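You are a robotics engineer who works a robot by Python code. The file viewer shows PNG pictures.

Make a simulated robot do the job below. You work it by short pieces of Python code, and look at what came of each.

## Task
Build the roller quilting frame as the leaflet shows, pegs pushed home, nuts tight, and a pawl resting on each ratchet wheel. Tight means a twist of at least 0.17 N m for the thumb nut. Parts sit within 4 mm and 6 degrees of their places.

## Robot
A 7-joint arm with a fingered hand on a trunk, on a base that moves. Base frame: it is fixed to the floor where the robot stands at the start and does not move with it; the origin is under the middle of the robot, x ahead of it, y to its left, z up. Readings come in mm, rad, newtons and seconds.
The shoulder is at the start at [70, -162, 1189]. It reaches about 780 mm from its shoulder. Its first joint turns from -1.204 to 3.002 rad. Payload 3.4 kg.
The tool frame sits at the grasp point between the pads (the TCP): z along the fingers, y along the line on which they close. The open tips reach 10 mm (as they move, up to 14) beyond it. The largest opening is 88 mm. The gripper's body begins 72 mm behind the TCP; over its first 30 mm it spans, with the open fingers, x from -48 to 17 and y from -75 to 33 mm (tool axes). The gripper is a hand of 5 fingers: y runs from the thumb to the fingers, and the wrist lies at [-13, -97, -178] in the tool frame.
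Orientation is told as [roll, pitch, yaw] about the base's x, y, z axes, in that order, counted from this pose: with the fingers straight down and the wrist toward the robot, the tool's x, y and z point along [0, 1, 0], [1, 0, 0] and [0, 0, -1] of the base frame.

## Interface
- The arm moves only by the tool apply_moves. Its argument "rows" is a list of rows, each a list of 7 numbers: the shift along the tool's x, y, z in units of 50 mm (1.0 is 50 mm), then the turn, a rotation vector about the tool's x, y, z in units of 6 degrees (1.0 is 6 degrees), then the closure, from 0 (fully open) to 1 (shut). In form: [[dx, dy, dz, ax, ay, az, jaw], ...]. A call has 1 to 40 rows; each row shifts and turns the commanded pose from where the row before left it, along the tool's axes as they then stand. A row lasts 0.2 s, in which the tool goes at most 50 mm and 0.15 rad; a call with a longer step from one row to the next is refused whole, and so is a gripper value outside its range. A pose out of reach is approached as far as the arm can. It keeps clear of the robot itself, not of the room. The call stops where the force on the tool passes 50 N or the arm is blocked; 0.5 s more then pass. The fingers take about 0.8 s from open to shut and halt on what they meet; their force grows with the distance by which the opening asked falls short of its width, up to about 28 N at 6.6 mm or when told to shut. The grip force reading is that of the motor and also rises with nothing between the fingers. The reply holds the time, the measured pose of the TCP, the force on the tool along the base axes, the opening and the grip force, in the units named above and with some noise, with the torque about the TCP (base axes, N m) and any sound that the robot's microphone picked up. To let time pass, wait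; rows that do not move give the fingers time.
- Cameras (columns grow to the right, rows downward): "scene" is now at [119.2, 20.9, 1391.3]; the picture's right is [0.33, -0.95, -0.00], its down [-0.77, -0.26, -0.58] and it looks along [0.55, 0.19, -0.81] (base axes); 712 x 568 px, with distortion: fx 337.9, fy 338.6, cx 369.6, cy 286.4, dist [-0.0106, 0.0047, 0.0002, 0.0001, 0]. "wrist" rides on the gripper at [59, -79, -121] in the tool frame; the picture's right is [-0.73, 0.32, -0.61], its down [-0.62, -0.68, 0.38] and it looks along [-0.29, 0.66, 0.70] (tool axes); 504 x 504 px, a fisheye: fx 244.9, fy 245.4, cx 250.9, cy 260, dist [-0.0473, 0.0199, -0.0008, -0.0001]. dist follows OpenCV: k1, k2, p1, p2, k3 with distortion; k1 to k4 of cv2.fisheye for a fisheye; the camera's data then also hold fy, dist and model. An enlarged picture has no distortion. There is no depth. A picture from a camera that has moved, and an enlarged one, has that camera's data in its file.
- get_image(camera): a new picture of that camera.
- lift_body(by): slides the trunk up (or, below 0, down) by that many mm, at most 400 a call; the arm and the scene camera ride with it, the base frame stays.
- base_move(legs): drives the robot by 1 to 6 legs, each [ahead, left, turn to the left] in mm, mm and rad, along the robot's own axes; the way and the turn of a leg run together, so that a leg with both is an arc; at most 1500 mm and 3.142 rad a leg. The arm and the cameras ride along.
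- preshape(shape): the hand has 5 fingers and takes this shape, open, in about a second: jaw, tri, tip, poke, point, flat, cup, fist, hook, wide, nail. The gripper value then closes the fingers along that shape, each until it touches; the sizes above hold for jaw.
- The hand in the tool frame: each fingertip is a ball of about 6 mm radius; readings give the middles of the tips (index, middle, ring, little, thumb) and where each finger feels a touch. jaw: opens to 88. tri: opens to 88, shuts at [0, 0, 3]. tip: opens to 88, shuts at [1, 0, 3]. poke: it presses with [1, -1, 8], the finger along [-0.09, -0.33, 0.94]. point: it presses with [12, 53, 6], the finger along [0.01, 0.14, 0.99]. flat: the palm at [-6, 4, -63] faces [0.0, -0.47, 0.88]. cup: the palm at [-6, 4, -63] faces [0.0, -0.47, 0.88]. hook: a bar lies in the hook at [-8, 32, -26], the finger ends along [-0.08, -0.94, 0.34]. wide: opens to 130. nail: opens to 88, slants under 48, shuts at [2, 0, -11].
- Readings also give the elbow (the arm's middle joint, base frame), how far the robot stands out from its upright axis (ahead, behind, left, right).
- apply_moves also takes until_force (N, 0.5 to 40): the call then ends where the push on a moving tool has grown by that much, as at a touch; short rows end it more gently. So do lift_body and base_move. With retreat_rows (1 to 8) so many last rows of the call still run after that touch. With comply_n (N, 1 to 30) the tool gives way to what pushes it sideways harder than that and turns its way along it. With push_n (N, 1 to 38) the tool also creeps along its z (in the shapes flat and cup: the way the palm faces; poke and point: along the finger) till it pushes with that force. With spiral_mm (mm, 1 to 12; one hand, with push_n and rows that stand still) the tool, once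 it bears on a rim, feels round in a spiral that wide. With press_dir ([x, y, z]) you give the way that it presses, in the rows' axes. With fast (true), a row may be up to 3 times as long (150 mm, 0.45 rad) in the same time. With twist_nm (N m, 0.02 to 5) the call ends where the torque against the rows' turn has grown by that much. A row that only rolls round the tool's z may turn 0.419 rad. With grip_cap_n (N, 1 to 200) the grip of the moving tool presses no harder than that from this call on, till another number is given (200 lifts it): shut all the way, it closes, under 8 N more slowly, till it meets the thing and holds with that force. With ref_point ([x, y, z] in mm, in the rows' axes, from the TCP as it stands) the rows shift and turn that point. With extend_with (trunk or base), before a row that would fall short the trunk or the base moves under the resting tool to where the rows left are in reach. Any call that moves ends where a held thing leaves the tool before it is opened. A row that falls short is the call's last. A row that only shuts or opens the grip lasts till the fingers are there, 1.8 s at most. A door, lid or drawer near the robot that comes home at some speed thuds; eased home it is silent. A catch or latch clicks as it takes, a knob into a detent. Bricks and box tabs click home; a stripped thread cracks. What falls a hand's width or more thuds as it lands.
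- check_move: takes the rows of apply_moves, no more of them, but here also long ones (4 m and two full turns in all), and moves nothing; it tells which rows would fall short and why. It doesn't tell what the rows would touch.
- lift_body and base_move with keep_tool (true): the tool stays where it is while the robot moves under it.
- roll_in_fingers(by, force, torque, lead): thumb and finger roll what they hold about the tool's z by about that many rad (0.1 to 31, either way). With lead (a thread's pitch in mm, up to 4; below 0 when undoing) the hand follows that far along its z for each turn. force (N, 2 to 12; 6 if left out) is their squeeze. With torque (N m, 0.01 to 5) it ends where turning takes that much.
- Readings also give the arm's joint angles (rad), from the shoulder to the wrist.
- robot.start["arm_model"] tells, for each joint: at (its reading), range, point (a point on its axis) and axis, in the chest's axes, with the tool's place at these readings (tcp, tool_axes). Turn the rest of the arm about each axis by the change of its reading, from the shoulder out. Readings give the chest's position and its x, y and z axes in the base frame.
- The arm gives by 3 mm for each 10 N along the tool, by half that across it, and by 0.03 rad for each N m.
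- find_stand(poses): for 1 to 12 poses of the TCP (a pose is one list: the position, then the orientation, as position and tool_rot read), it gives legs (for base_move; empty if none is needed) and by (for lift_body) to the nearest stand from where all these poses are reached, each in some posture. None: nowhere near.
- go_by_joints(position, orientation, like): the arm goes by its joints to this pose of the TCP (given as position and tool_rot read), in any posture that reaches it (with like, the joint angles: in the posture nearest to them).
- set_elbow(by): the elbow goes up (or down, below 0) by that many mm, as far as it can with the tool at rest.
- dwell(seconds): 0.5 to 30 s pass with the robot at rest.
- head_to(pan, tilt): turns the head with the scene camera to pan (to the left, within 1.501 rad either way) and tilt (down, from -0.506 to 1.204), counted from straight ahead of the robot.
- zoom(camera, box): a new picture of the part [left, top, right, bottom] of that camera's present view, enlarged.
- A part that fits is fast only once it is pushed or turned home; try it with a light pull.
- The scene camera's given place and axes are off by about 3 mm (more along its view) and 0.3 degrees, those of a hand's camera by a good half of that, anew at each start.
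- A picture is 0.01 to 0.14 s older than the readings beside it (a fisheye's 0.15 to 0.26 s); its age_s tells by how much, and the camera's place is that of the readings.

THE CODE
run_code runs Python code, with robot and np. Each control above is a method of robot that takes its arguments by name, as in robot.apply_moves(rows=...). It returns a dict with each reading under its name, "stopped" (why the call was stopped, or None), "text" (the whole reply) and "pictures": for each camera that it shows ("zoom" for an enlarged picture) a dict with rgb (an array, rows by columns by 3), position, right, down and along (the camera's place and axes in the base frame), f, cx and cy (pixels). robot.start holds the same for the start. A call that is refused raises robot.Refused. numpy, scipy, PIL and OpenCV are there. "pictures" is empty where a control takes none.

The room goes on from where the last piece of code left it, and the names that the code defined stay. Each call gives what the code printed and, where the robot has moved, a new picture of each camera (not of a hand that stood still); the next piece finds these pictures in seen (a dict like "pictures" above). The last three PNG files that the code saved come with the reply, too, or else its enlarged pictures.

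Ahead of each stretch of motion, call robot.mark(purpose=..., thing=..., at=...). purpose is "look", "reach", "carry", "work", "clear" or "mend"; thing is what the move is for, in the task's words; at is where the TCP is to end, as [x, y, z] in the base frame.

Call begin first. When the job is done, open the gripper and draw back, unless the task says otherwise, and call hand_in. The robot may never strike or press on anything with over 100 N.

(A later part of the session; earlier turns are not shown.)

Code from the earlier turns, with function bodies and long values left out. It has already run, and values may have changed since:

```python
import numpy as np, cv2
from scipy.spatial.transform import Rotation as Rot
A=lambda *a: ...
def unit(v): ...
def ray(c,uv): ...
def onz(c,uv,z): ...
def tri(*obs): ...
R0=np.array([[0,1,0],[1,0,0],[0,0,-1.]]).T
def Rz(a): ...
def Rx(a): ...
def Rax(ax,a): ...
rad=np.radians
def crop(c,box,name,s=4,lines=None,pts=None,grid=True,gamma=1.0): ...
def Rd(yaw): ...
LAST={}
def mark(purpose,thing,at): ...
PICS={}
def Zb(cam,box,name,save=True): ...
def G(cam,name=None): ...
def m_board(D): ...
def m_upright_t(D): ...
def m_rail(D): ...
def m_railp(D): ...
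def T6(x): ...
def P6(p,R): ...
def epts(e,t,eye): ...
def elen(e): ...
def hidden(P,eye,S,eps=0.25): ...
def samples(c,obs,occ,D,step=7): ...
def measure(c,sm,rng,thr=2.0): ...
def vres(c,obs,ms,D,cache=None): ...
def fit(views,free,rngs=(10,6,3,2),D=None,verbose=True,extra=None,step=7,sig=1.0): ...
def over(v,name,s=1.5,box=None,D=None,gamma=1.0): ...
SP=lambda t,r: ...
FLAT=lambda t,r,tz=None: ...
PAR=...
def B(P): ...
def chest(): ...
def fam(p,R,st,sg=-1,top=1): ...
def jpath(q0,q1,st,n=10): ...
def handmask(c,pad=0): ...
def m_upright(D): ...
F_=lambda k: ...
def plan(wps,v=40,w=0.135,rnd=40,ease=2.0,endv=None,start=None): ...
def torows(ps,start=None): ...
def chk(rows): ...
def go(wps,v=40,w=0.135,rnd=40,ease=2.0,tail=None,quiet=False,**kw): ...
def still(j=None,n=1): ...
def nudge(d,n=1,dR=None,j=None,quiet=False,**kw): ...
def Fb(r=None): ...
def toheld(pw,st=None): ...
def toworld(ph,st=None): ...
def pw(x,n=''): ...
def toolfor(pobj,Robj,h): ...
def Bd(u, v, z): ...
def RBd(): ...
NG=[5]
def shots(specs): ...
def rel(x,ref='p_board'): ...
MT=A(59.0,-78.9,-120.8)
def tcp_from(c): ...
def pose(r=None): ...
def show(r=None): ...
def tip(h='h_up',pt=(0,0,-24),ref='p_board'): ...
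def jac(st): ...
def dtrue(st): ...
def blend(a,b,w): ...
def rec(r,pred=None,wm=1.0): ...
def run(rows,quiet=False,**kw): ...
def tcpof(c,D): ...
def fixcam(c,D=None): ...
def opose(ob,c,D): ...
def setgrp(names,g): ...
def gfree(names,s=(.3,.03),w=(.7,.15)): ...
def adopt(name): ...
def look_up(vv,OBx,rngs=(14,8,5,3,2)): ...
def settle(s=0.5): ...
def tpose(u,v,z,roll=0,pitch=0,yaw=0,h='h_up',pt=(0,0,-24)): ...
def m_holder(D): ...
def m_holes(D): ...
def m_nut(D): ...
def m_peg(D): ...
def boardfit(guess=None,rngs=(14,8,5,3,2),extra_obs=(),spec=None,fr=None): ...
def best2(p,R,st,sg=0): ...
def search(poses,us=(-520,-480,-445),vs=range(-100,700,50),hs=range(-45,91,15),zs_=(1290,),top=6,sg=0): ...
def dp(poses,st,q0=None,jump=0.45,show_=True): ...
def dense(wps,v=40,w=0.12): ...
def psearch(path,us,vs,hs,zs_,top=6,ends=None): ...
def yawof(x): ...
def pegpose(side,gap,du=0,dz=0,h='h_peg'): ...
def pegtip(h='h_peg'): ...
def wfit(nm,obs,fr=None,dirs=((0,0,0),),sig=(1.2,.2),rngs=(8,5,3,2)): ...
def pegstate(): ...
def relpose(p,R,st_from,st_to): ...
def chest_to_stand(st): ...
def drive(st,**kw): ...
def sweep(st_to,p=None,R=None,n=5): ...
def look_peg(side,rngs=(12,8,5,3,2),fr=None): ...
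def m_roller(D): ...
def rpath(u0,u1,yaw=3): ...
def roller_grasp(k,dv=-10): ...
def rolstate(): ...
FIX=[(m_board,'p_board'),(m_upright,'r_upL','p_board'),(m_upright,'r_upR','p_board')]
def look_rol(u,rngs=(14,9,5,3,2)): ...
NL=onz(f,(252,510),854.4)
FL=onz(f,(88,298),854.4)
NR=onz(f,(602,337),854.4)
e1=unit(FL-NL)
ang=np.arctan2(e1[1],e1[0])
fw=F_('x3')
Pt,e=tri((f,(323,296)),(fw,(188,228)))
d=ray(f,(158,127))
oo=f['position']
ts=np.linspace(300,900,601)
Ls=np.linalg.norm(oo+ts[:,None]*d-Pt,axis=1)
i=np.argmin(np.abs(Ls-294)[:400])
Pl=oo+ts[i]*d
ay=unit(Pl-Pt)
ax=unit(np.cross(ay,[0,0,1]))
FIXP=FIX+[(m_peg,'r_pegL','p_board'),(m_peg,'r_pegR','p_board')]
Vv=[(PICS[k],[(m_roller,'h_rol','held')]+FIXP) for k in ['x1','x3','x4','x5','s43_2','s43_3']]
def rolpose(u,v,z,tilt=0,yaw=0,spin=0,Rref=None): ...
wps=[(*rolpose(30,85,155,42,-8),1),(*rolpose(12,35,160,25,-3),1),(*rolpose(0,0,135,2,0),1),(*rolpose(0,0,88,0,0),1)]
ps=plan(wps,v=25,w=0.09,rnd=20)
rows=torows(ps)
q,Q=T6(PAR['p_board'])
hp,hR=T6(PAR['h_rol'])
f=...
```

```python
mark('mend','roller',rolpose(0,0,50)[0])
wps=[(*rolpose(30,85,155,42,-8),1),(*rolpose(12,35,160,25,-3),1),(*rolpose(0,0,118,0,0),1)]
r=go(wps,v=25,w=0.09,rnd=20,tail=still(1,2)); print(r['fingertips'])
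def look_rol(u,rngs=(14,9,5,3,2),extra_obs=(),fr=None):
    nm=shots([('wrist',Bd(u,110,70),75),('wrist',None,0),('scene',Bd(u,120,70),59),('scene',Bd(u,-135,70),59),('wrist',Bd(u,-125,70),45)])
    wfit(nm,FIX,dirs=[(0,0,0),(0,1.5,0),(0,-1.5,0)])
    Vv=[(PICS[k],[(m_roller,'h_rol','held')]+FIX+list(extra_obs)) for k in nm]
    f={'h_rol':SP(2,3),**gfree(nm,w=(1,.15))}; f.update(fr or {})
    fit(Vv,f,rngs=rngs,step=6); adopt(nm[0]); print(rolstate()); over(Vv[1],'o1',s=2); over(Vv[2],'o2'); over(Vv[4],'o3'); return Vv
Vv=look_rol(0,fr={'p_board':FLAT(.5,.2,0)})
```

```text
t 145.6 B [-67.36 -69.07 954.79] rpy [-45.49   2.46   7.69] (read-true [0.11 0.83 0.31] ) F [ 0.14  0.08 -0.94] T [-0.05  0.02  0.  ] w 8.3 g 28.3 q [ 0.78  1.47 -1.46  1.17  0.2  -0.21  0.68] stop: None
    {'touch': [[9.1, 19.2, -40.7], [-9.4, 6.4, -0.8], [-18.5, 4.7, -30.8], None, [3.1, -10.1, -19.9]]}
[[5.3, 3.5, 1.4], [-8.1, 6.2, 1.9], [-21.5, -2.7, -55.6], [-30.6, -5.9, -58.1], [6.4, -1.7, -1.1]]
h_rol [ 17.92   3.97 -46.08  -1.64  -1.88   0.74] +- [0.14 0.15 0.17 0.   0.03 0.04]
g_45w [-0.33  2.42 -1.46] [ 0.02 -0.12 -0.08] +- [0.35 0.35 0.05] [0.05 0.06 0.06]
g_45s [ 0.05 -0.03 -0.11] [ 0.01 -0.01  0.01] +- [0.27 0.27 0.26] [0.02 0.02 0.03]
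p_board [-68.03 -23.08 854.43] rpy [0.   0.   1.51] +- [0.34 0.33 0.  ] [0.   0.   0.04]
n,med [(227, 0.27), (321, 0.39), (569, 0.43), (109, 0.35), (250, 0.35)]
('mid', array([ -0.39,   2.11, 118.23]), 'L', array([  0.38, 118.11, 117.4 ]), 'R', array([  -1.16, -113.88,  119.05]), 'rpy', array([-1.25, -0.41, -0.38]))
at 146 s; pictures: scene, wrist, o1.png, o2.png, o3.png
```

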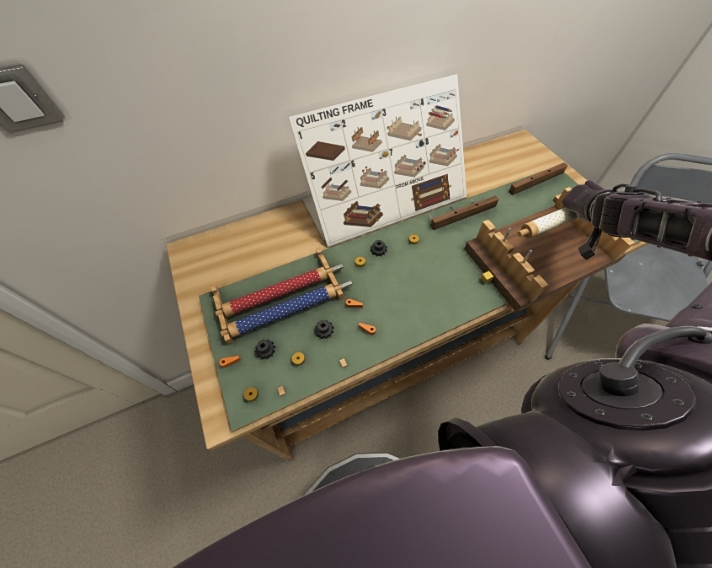

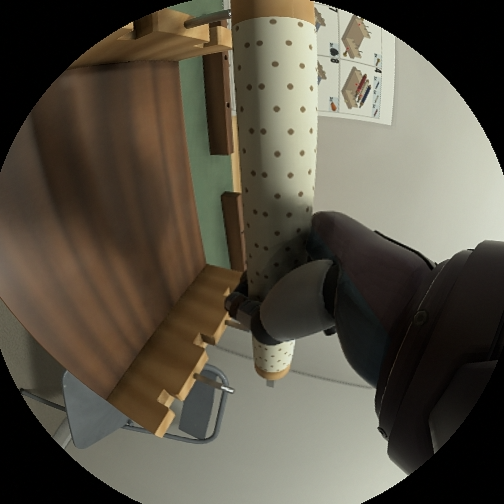

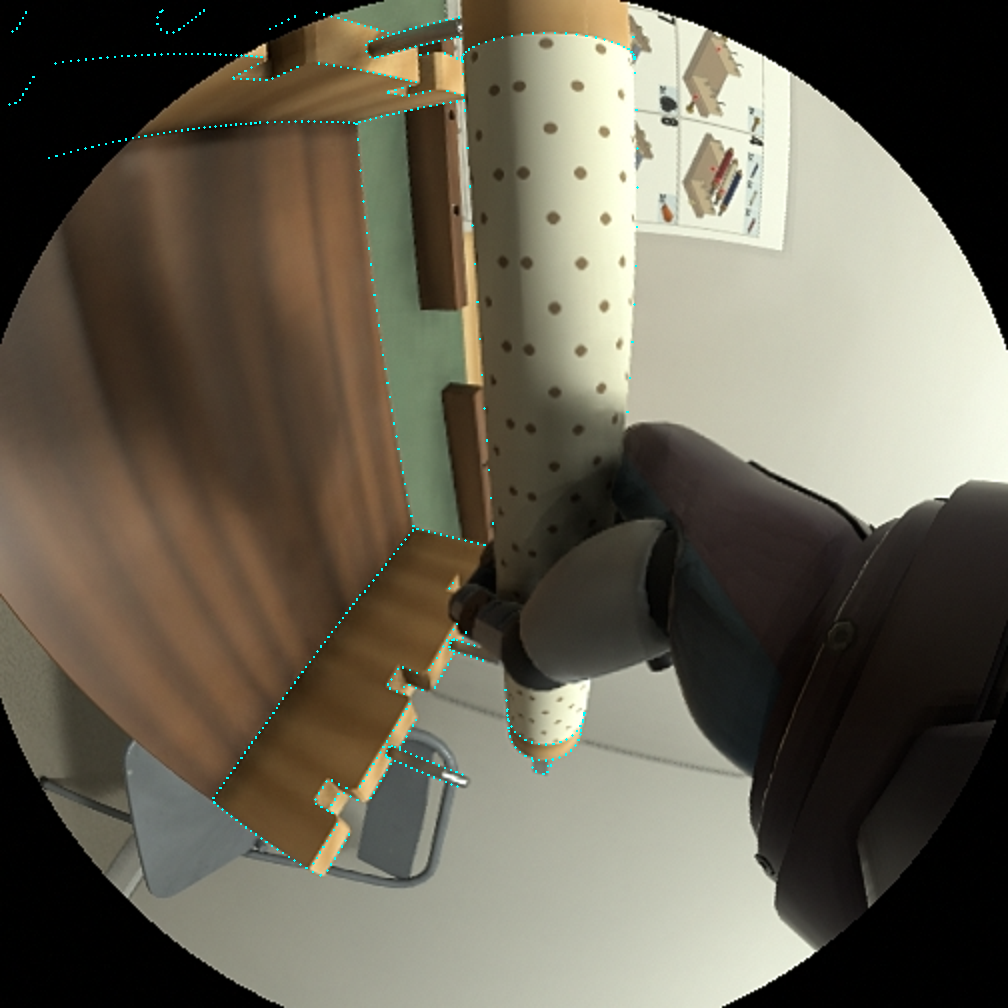

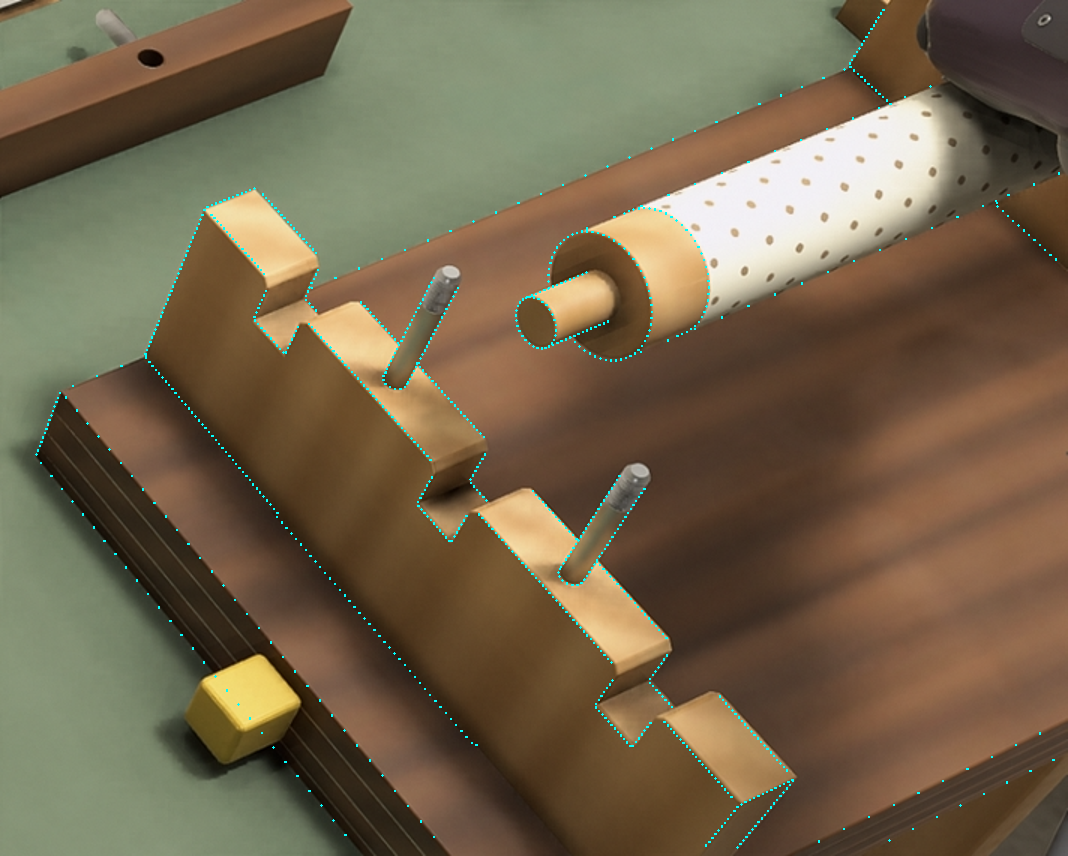

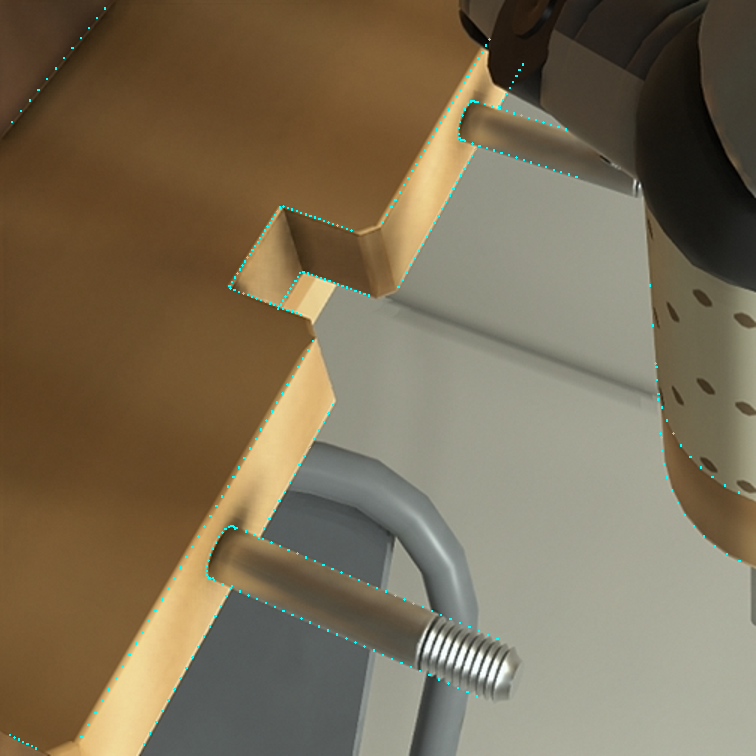

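```python
Rref=pose()[1]
r=go([(*rolpose(0,0,76.5,Rref=Rref),1)],v=14,tail=still(1,2))
Vv=look_rol(0,rngs=(8,5,3,2),fr={'r_upL':SP(.4,.4),'r_upR':SP(.4,.4)})
def gaps():
    s=rolstate(); out=[]
    for k,sg in (('r_upL',1),('r_upR',-1)):
        p,R=T6(PAR[k]); out.append((p+R@A(s[1][0],-sg*8,56))[1])
    return 'inner faces',np.round(out,2),'gap L',round(out[0]-s[3][1],2),'gap R',round(s[5][1]-out[1],2)
print(gaps())
```

```text
t 147.3 B [-68.66 -70.2  912.87] rpy [-45.53   2.49   8.09] (read-true [ 0.26 -0.05 -0.17] ) F [-0.45  0.16 -1.53] T [-0.05 -0.01 -0.01] w 8.3 g 28.0 q [ 0.55  1.35 -1.25  1.02 -0.09 -0.15  0.92] stop: None
    {'touch': [[8.5, 19.1, -39.8], [-10.3, 6.0, -0.6], [-19.3, 4.1, -30.8], None, [2.5, -10.5, -18.6]]}
h_rol [ 18.4    4.38 -46.09  -1.64  -1.89   0.74] +- [0.15 0.19 0.12 0.   0.02 0.03]
g_46w [ 0.4   1.64 -1.21] [-0.04 -0.05  0.  ] +- [0.2  0.2  0.22] [0.08 0.11 0.1 ]
g_46s [0.01 0.11 0.06] [ 0.   -0.01  0.01] +- [0.26 0.25 0.27] [0.02 0.02 0.02]
r_upL [ -0.5  125.09   0.1   -0.    -0.    -0.  ] +- [0.2  0.22 0.22 0.   0.   0.  ]
r_upR [   0.16 -125.25    0.14   -0.     -0.     -0.  ] +- [0.24 0.31 0.26 0.01 0.   0.  ]
n,med [(198, 0.31), (235, 0.33), (549, 0.2), (51, 0.25), (245, 0.3)]
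('mid', array([-1.19,  0.51, 76.13]), 'L', array([ -1.14, 116.49,  74.5 ]), 'R', array([  -1.23, -115.48,   77.77]), 'rpy', array([-1.16, -0.81, -0.02]))
('inner faces', array([ 117.25, -116.98]), 'gap L', np.float64(0.76), 'gap R', np.float64(1.5))
at 147 s; pictures: scene, wrist, o1.png, o2.png, o3.png
```

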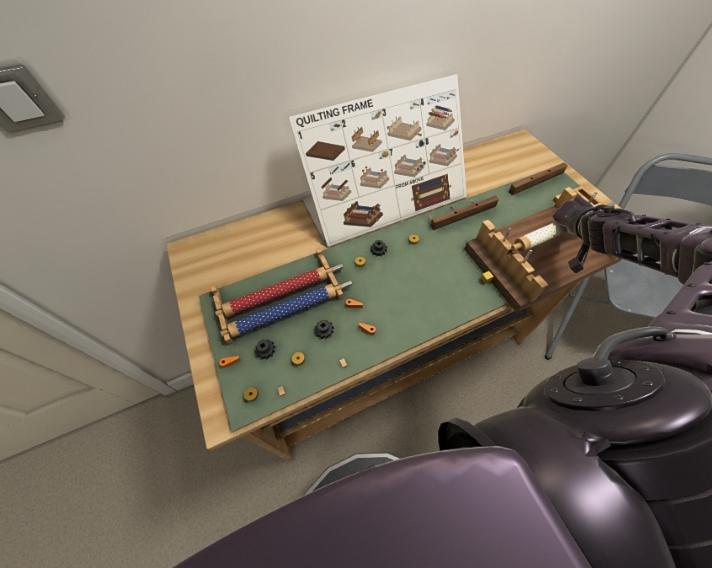

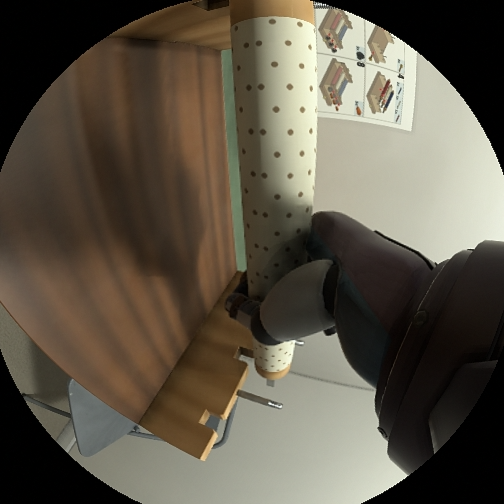

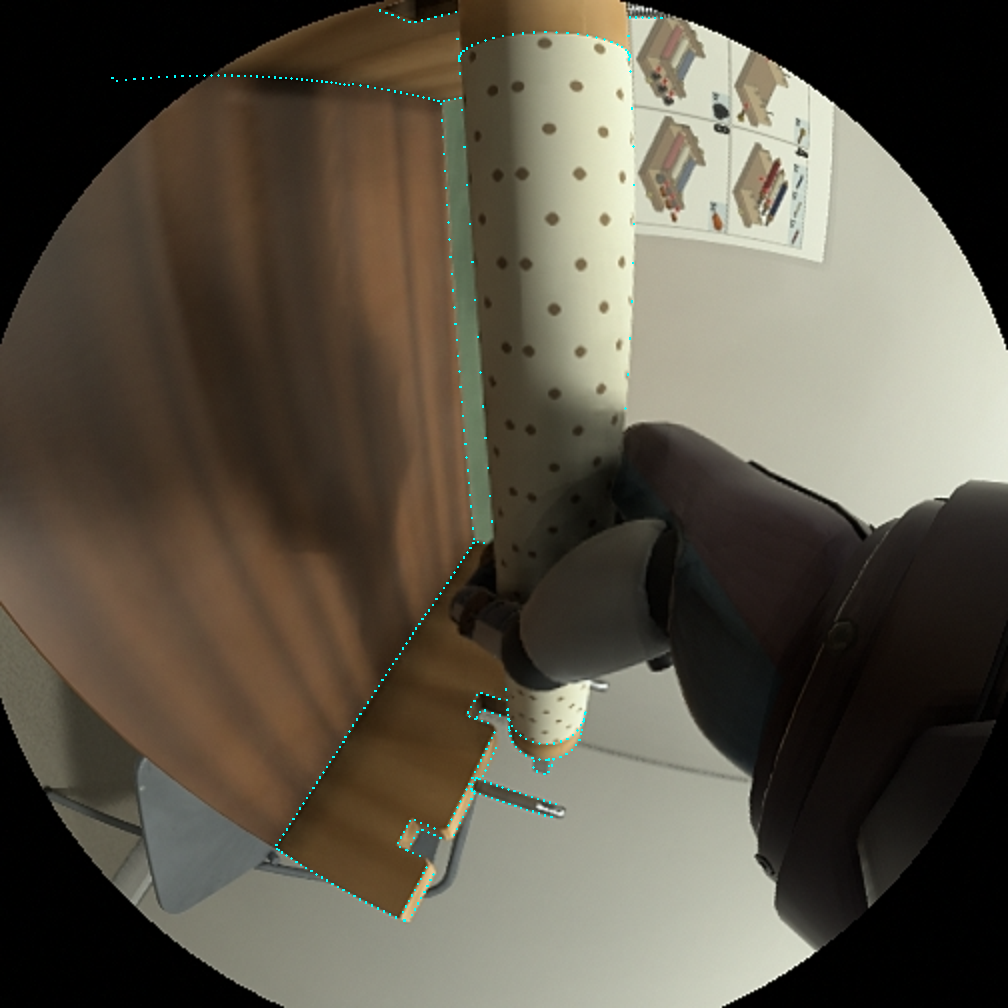

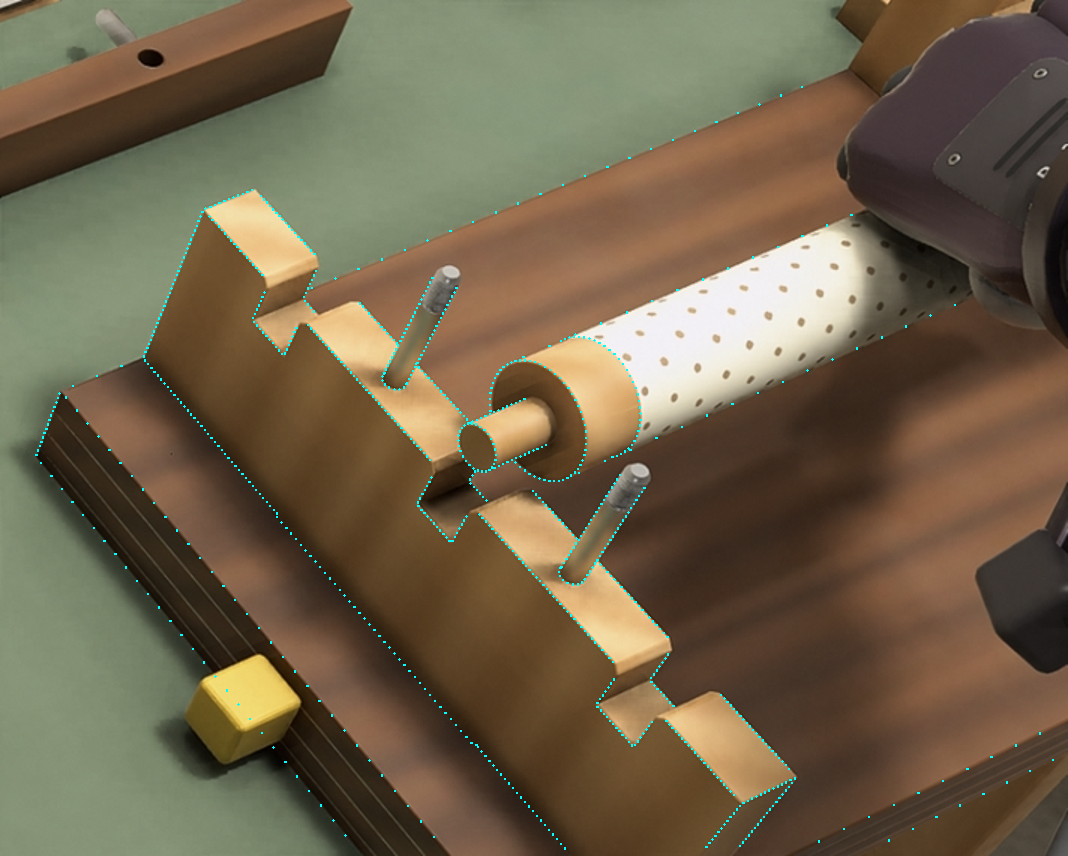

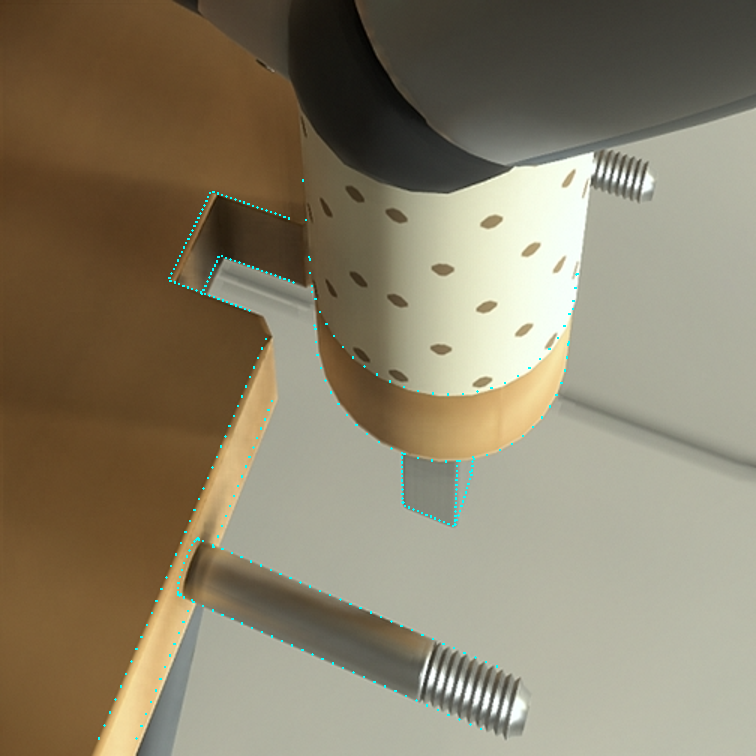

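```python
Rref=pose()[1]
ps=[(*rolpose(-0.2,0.1,z,Rref=Rref),1) for z in (75,73,70,66,62,58,54,51,49,47.5)]
r=run(torows(ps),until_force=3); print(rolstate())
Vv=look_rol(0,rngs=(8,5,3,2))
```

```text
t 150.0 B [-66.86 -70.33 886.6 ] rpy [-44.54   2.75   8.23] (read-true [ 0.31 -0.32 -0.3 ] ) F [0.02 1.02 0.4 ] T [-0.06  0.01  0.01] w 8.2 g 27.7 q [ 0.48  1.26 -1.15  0.88 -0.13 -0.09  0.91] stop: stopped in row 10: the force on the tool changed by as much as was asked; the commanded pose now lies on the row's line, as far along as the tool got
    {'touch': [[9.9, 18.5, -39.3], [-10.4, 5.7, -1.0], [-19.7, 4.7, -30.8], None, [2.9, -10.0, -19.7]], 'stopped in row 10': "the force on the tool changed by as much as was asked; the commanded pose now lies on the row's line, as far along as the tool got"}
('mid', array([-0.11, -1.51, 51.88]), 'L', array([ -0.25, 114.49,  52.28]), 'R', array([   0.03, -117.51,   51.48]), 'rpy', array([-0.75,  0.2 ,  0.07]))
h_rol [ 18.43   4.46 -45.96  -1.64  -1.89   0.74] +- [0.12 0.19 0.07 0.   0.03 0.04]
g_47w [-0.56  1.62 -1.58] [-0.02 -0.06 -0.  ] +- [0.09 0.21 0.07] [0.04 0.11 0.1 ]
g_47s [0.   0.15 0.03] [ 0.   -0.01  0.01] +- [0.23 0.22 0.26] [0.02 0.02 0.02]
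n,med [(82, 0.26), (182, 0.23), (527, 0.2), (130, 0.23), (174, 0.19)]
('mid', array([-0.2 ,  0.15, 50.17]), 'L', array([ -0.47, 116.15,  50.02]), 'R', array([   0.08, -115.85,   50.31]), 'rpy', array([-1.15, -0.07,  0.14]))
at 150 s; pictures: scene, wrist, o1.png, o2.png, o3.png
```

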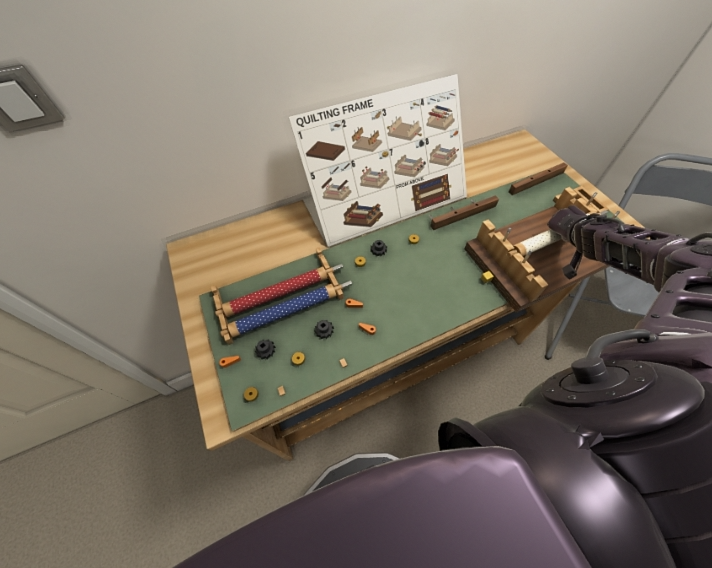

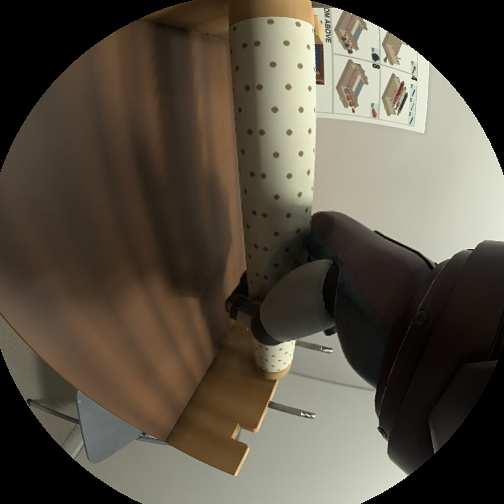

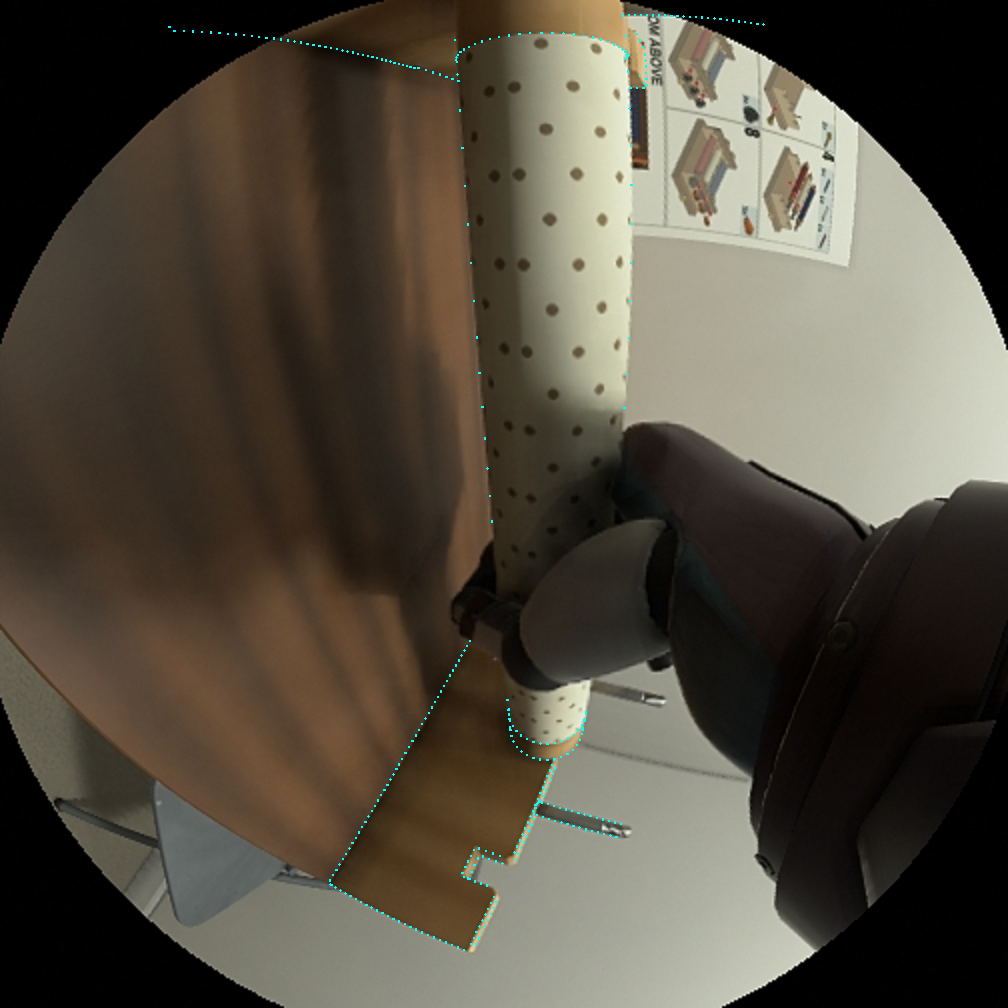

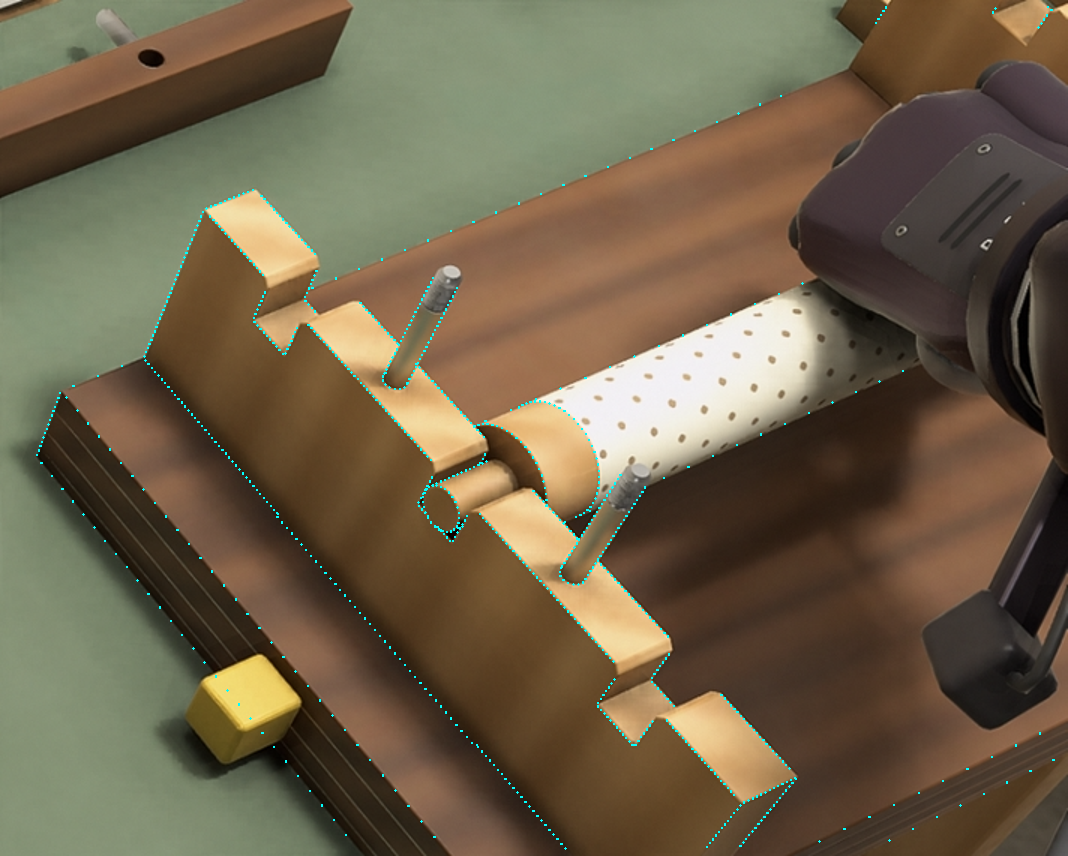

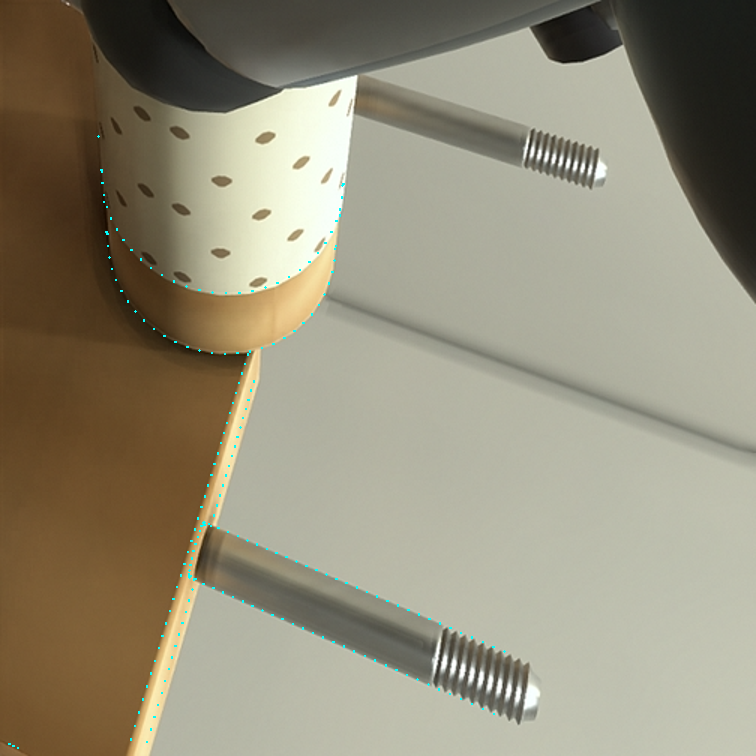

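```python
import glob,os
import inspect
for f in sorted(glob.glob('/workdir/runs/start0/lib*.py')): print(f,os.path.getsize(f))
fs=[(k,v) for k,v in list(globals().items()) if inspect.isfunction(v) and not k.startswith('_')]
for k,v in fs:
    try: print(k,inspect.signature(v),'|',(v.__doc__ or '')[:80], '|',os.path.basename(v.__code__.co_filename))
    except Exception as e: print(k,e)
print({k:np.round(v,2) for k,v in PAR.items() if not k.startswith('g_')})
```

```text
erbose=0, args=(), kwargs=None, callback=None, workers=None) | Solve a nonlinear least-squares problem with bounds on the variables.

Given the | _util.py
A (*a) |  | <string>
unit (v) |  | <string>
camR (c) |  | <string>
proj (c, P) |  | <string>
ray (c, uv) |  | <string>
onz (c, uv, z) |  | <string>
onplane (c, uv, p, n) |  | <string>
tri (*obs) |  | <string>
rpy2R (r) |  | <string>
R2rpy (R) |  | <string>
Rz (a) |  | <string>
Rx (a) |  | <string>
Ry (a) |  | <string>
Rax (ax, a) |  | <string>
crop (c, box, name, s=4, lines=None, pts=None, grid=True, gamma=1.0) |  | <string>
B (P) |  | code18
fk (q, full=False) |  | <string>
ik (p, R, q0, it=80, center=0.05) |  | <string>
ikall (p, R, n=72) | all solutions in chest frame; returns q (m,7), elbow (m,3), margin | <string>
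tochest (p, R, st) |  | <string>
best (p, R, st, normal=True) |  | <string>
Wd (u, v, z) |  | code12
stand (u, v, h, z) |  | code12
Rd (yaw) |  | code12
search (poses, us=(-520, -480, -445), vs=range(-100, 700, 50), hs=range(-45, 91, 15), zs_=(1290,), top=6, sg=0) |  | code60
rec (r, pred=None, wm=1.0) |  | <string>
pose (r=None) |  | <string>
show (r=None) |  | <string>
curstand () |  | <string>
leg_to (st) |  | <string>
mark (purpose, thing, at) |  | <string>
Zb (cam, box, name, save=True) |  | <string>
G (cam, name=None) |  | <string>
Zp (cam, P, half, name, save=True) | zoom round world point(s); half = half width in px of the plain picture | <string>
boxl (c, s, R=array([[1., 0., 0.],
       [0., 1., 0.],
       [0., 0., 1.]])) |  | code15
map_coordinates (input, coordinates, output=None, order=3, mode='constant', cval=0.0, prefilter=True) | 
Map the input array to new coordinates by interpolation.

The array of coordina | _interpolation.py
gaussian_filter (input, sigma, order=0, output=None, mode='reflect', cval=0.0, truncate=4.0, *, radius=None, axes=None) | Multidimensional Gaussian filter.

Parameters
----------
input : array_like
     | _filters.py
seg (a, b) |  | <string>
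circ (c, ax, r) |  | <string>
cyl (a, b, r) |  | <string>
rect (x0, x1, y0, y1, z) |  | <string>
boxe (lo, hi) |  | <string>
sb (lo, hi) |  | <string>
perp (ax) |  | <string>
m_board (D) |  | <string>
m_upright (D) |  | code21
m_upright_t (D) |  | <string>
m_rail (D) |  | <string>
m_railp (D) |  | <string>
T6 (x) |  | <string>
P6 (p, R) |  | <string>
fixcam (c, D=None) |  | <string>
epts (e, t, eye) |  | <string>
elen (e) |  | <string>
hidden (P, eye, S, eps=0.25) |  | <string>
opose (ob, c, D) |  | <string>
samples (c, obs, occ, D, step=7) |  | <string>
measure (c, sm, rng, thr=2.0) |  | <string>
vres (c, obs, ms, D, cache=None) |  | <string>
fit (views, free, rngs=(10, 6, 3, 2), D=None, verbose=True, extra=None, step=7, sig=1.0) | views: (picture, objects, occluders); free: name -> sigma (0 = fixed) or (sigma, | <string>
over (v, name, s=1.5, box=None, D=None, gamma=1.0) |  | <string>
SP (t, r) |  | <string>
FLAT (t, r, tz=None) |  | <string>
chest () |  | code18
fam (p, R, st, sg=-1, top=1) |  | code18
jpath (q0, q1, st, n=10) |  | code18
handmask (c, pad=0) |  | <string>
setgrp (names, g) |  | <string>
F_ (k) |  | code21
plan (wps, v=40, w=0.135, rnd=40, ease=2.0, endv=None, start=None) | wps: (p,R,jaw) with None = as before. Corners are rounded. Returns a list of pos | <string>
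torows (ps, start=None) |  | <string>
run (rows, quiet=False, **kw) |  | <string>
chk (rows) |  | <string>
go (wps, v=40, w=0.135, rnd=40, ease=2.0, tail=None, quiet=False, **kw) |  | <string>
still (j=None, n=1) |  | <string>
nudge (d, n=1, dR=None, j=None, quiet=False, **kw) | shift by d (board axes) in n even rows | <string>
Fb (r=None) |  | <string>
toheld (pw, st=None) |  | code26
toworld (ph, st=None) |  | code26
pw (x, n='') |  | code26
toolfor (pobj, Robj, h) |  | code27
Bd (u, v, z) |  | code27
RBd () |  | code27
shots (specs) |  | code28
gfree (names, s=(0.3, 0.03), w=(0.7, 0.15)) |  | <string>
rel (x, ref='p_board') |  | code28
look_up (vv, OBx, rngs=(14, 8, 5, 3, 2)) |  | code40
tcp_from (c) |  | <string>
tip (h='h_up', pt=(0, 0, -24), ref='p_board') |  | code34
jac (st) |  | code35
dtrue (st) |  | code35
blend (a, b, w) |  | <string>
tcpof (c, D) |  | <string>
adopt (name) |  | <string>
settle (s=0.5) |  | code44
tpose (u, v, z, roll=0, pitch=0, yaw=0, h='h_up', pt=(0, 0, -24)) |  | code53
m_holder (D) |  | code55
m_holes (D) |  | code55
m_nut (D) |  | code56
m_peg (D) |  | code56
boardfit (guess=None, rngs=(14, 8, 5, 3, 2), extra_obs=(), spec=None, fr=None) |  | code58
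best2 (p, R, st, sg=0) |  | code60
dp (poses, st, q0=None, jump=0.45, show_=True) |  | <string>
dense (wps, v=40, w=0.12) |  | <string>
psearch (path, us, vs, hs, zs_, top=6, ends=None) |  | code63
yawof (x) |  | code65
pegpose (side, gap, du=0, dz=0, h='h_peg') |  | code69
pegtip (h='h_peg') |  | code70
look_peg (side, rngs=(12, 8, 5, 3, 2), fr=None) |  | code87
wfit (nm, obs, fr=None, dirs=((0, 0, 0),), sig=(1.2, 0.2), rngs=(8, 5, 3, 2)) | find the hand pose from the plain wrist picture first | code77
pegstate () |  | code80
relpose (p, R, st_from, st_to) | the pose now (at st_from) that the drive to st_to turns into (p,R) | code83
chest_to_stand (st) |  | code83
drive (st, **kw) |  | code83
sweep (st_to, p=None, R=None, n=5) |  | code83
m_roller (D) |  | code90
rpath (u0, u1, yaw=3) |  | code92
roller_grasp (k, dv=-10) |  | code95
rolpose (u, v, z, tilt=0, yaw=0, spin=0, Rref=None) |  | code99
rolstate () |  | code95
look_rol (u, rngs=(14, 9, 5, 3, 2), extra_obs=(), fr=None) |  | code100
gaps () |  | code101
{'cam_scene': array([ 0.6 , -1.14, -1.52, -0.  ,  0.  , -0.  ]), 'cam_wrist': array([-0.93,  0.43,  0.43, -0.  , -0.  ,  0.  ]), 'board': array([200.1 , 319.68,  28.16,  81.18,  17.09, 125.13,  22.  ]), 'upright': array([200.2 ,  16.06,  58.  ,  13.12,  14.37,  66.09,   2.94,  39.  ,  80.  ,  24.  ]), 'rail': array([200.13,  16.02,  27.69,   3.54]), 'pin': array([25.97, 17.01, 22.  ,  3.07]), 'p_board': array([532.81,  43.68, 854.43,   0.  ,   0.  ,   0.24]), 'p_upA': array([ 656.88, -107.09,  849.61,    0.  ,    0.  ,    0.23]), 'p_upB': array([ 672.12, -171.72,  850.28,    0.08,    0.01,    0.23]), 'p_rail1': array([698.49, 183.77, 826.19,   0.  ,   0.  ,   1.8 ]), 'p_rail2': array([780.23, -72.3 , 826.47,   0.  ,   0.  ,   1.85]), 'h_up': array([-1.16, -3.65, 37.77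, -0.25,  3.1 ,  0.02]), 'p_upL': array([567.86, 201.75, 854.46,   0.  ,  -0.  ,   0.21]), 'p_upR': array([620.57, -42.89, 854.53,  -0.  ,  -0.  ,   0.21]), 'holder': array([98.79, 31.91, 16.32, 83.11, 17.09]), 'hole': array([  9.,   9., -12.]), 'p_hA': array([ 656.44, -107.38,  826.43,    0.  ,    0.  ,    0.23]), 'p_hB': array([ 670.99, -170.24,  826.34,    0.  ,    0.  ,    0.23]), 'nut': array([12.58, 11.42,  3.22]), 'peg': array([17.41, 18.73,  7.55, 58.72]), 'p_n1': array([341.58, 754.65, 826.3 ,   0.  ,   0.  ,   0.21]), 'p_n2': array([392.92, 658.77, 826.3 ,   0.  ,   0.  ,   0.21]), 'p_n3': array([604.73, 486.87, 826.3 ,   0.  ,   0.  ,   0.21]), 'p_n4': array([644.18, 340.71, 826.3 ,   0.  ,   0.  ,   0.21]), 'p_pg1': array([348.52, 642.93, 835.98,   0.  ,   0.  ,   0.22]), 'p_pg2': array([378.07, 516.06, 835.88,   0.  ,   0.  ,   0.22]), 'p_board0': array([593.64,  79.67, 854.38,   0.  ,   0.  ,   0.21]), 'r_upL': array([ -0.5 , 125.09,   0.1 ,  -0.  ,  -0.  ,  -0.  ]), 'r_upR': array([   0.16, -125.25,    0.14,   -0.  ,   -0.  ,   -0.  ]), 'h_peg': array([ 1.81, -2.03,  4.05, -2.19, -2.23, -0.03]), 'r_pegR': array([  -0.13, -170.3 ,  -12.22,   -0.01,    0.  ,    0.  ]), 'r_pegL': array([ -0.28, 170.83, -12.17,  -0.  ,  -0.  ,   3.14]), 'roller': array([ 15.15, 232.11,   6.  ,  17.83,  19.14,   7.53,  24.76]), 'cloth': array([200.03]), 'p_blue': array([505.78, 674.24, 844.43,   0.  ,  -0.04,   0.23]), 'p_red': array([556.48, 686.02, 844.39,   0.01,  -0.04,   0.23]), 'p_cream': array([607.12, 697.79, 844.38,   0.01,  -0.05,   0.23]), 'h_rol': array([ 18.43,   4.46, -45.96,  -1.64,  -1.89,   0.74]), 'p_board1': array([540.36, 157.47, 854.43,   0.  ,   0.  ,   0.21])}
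at 150 s; pictures: none, as the robot has not moved
```

```python
d='/workdir/runs/start0/'
print(sorted(os.listdir(d))[:400])
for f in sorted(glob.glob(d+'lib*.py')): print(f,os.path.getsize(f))
cs=G('scene','w0s'); cw=G('wrist','w0w')
crop(cs,(0,0,712,568),'a',s=1.6,grid=False); crop(cw,(0,0,504,504),'b',s=1.8,grid=False)
show()
```

```text
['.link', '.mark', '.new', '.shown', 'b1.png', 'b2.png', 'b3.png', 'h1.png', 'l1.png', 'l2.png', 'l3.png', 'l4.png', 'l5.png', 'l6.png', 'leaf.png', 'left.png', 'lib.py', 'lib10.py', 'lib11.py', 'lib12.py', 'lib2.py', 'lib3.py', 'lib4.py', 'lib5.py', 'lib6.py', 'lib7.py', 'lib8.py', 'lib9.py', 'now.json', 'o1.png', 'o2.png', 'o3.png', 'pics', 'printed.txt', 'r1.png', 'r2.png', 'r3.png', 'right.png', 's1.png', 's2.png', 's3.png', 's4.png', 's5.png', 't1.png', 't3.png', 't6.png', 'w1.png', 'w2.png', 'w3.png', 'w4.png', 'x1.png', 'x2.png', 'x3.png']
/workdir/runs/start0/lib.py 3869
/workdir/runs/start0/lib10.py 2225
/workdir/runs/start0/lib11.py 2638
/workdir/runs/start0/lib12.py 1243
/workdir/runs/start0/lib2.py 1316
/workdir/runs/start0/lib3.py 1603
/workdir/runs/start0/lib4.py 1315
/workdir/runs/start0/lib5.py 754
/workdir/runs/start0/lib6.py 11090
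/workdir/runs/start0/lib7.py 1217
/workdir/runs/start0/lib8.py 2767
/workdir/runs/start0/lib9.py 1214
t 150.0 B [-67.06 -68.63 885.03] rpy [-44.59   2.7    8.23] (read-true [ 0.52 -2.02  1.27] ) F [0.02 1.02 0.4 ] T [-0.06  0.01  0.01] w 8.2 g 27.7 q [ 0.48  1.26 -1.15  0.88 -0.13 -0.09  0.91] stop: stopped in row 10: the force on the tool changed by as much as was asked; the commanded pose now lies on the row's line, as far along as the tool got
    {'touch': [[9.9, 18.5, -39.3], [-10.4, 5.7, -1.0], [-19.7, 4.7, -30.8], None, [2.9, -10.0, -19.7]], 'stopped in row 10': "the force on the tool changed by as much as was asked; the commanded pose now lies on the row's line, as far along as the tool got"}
at 150 s; pictures: a.png, b.png
```

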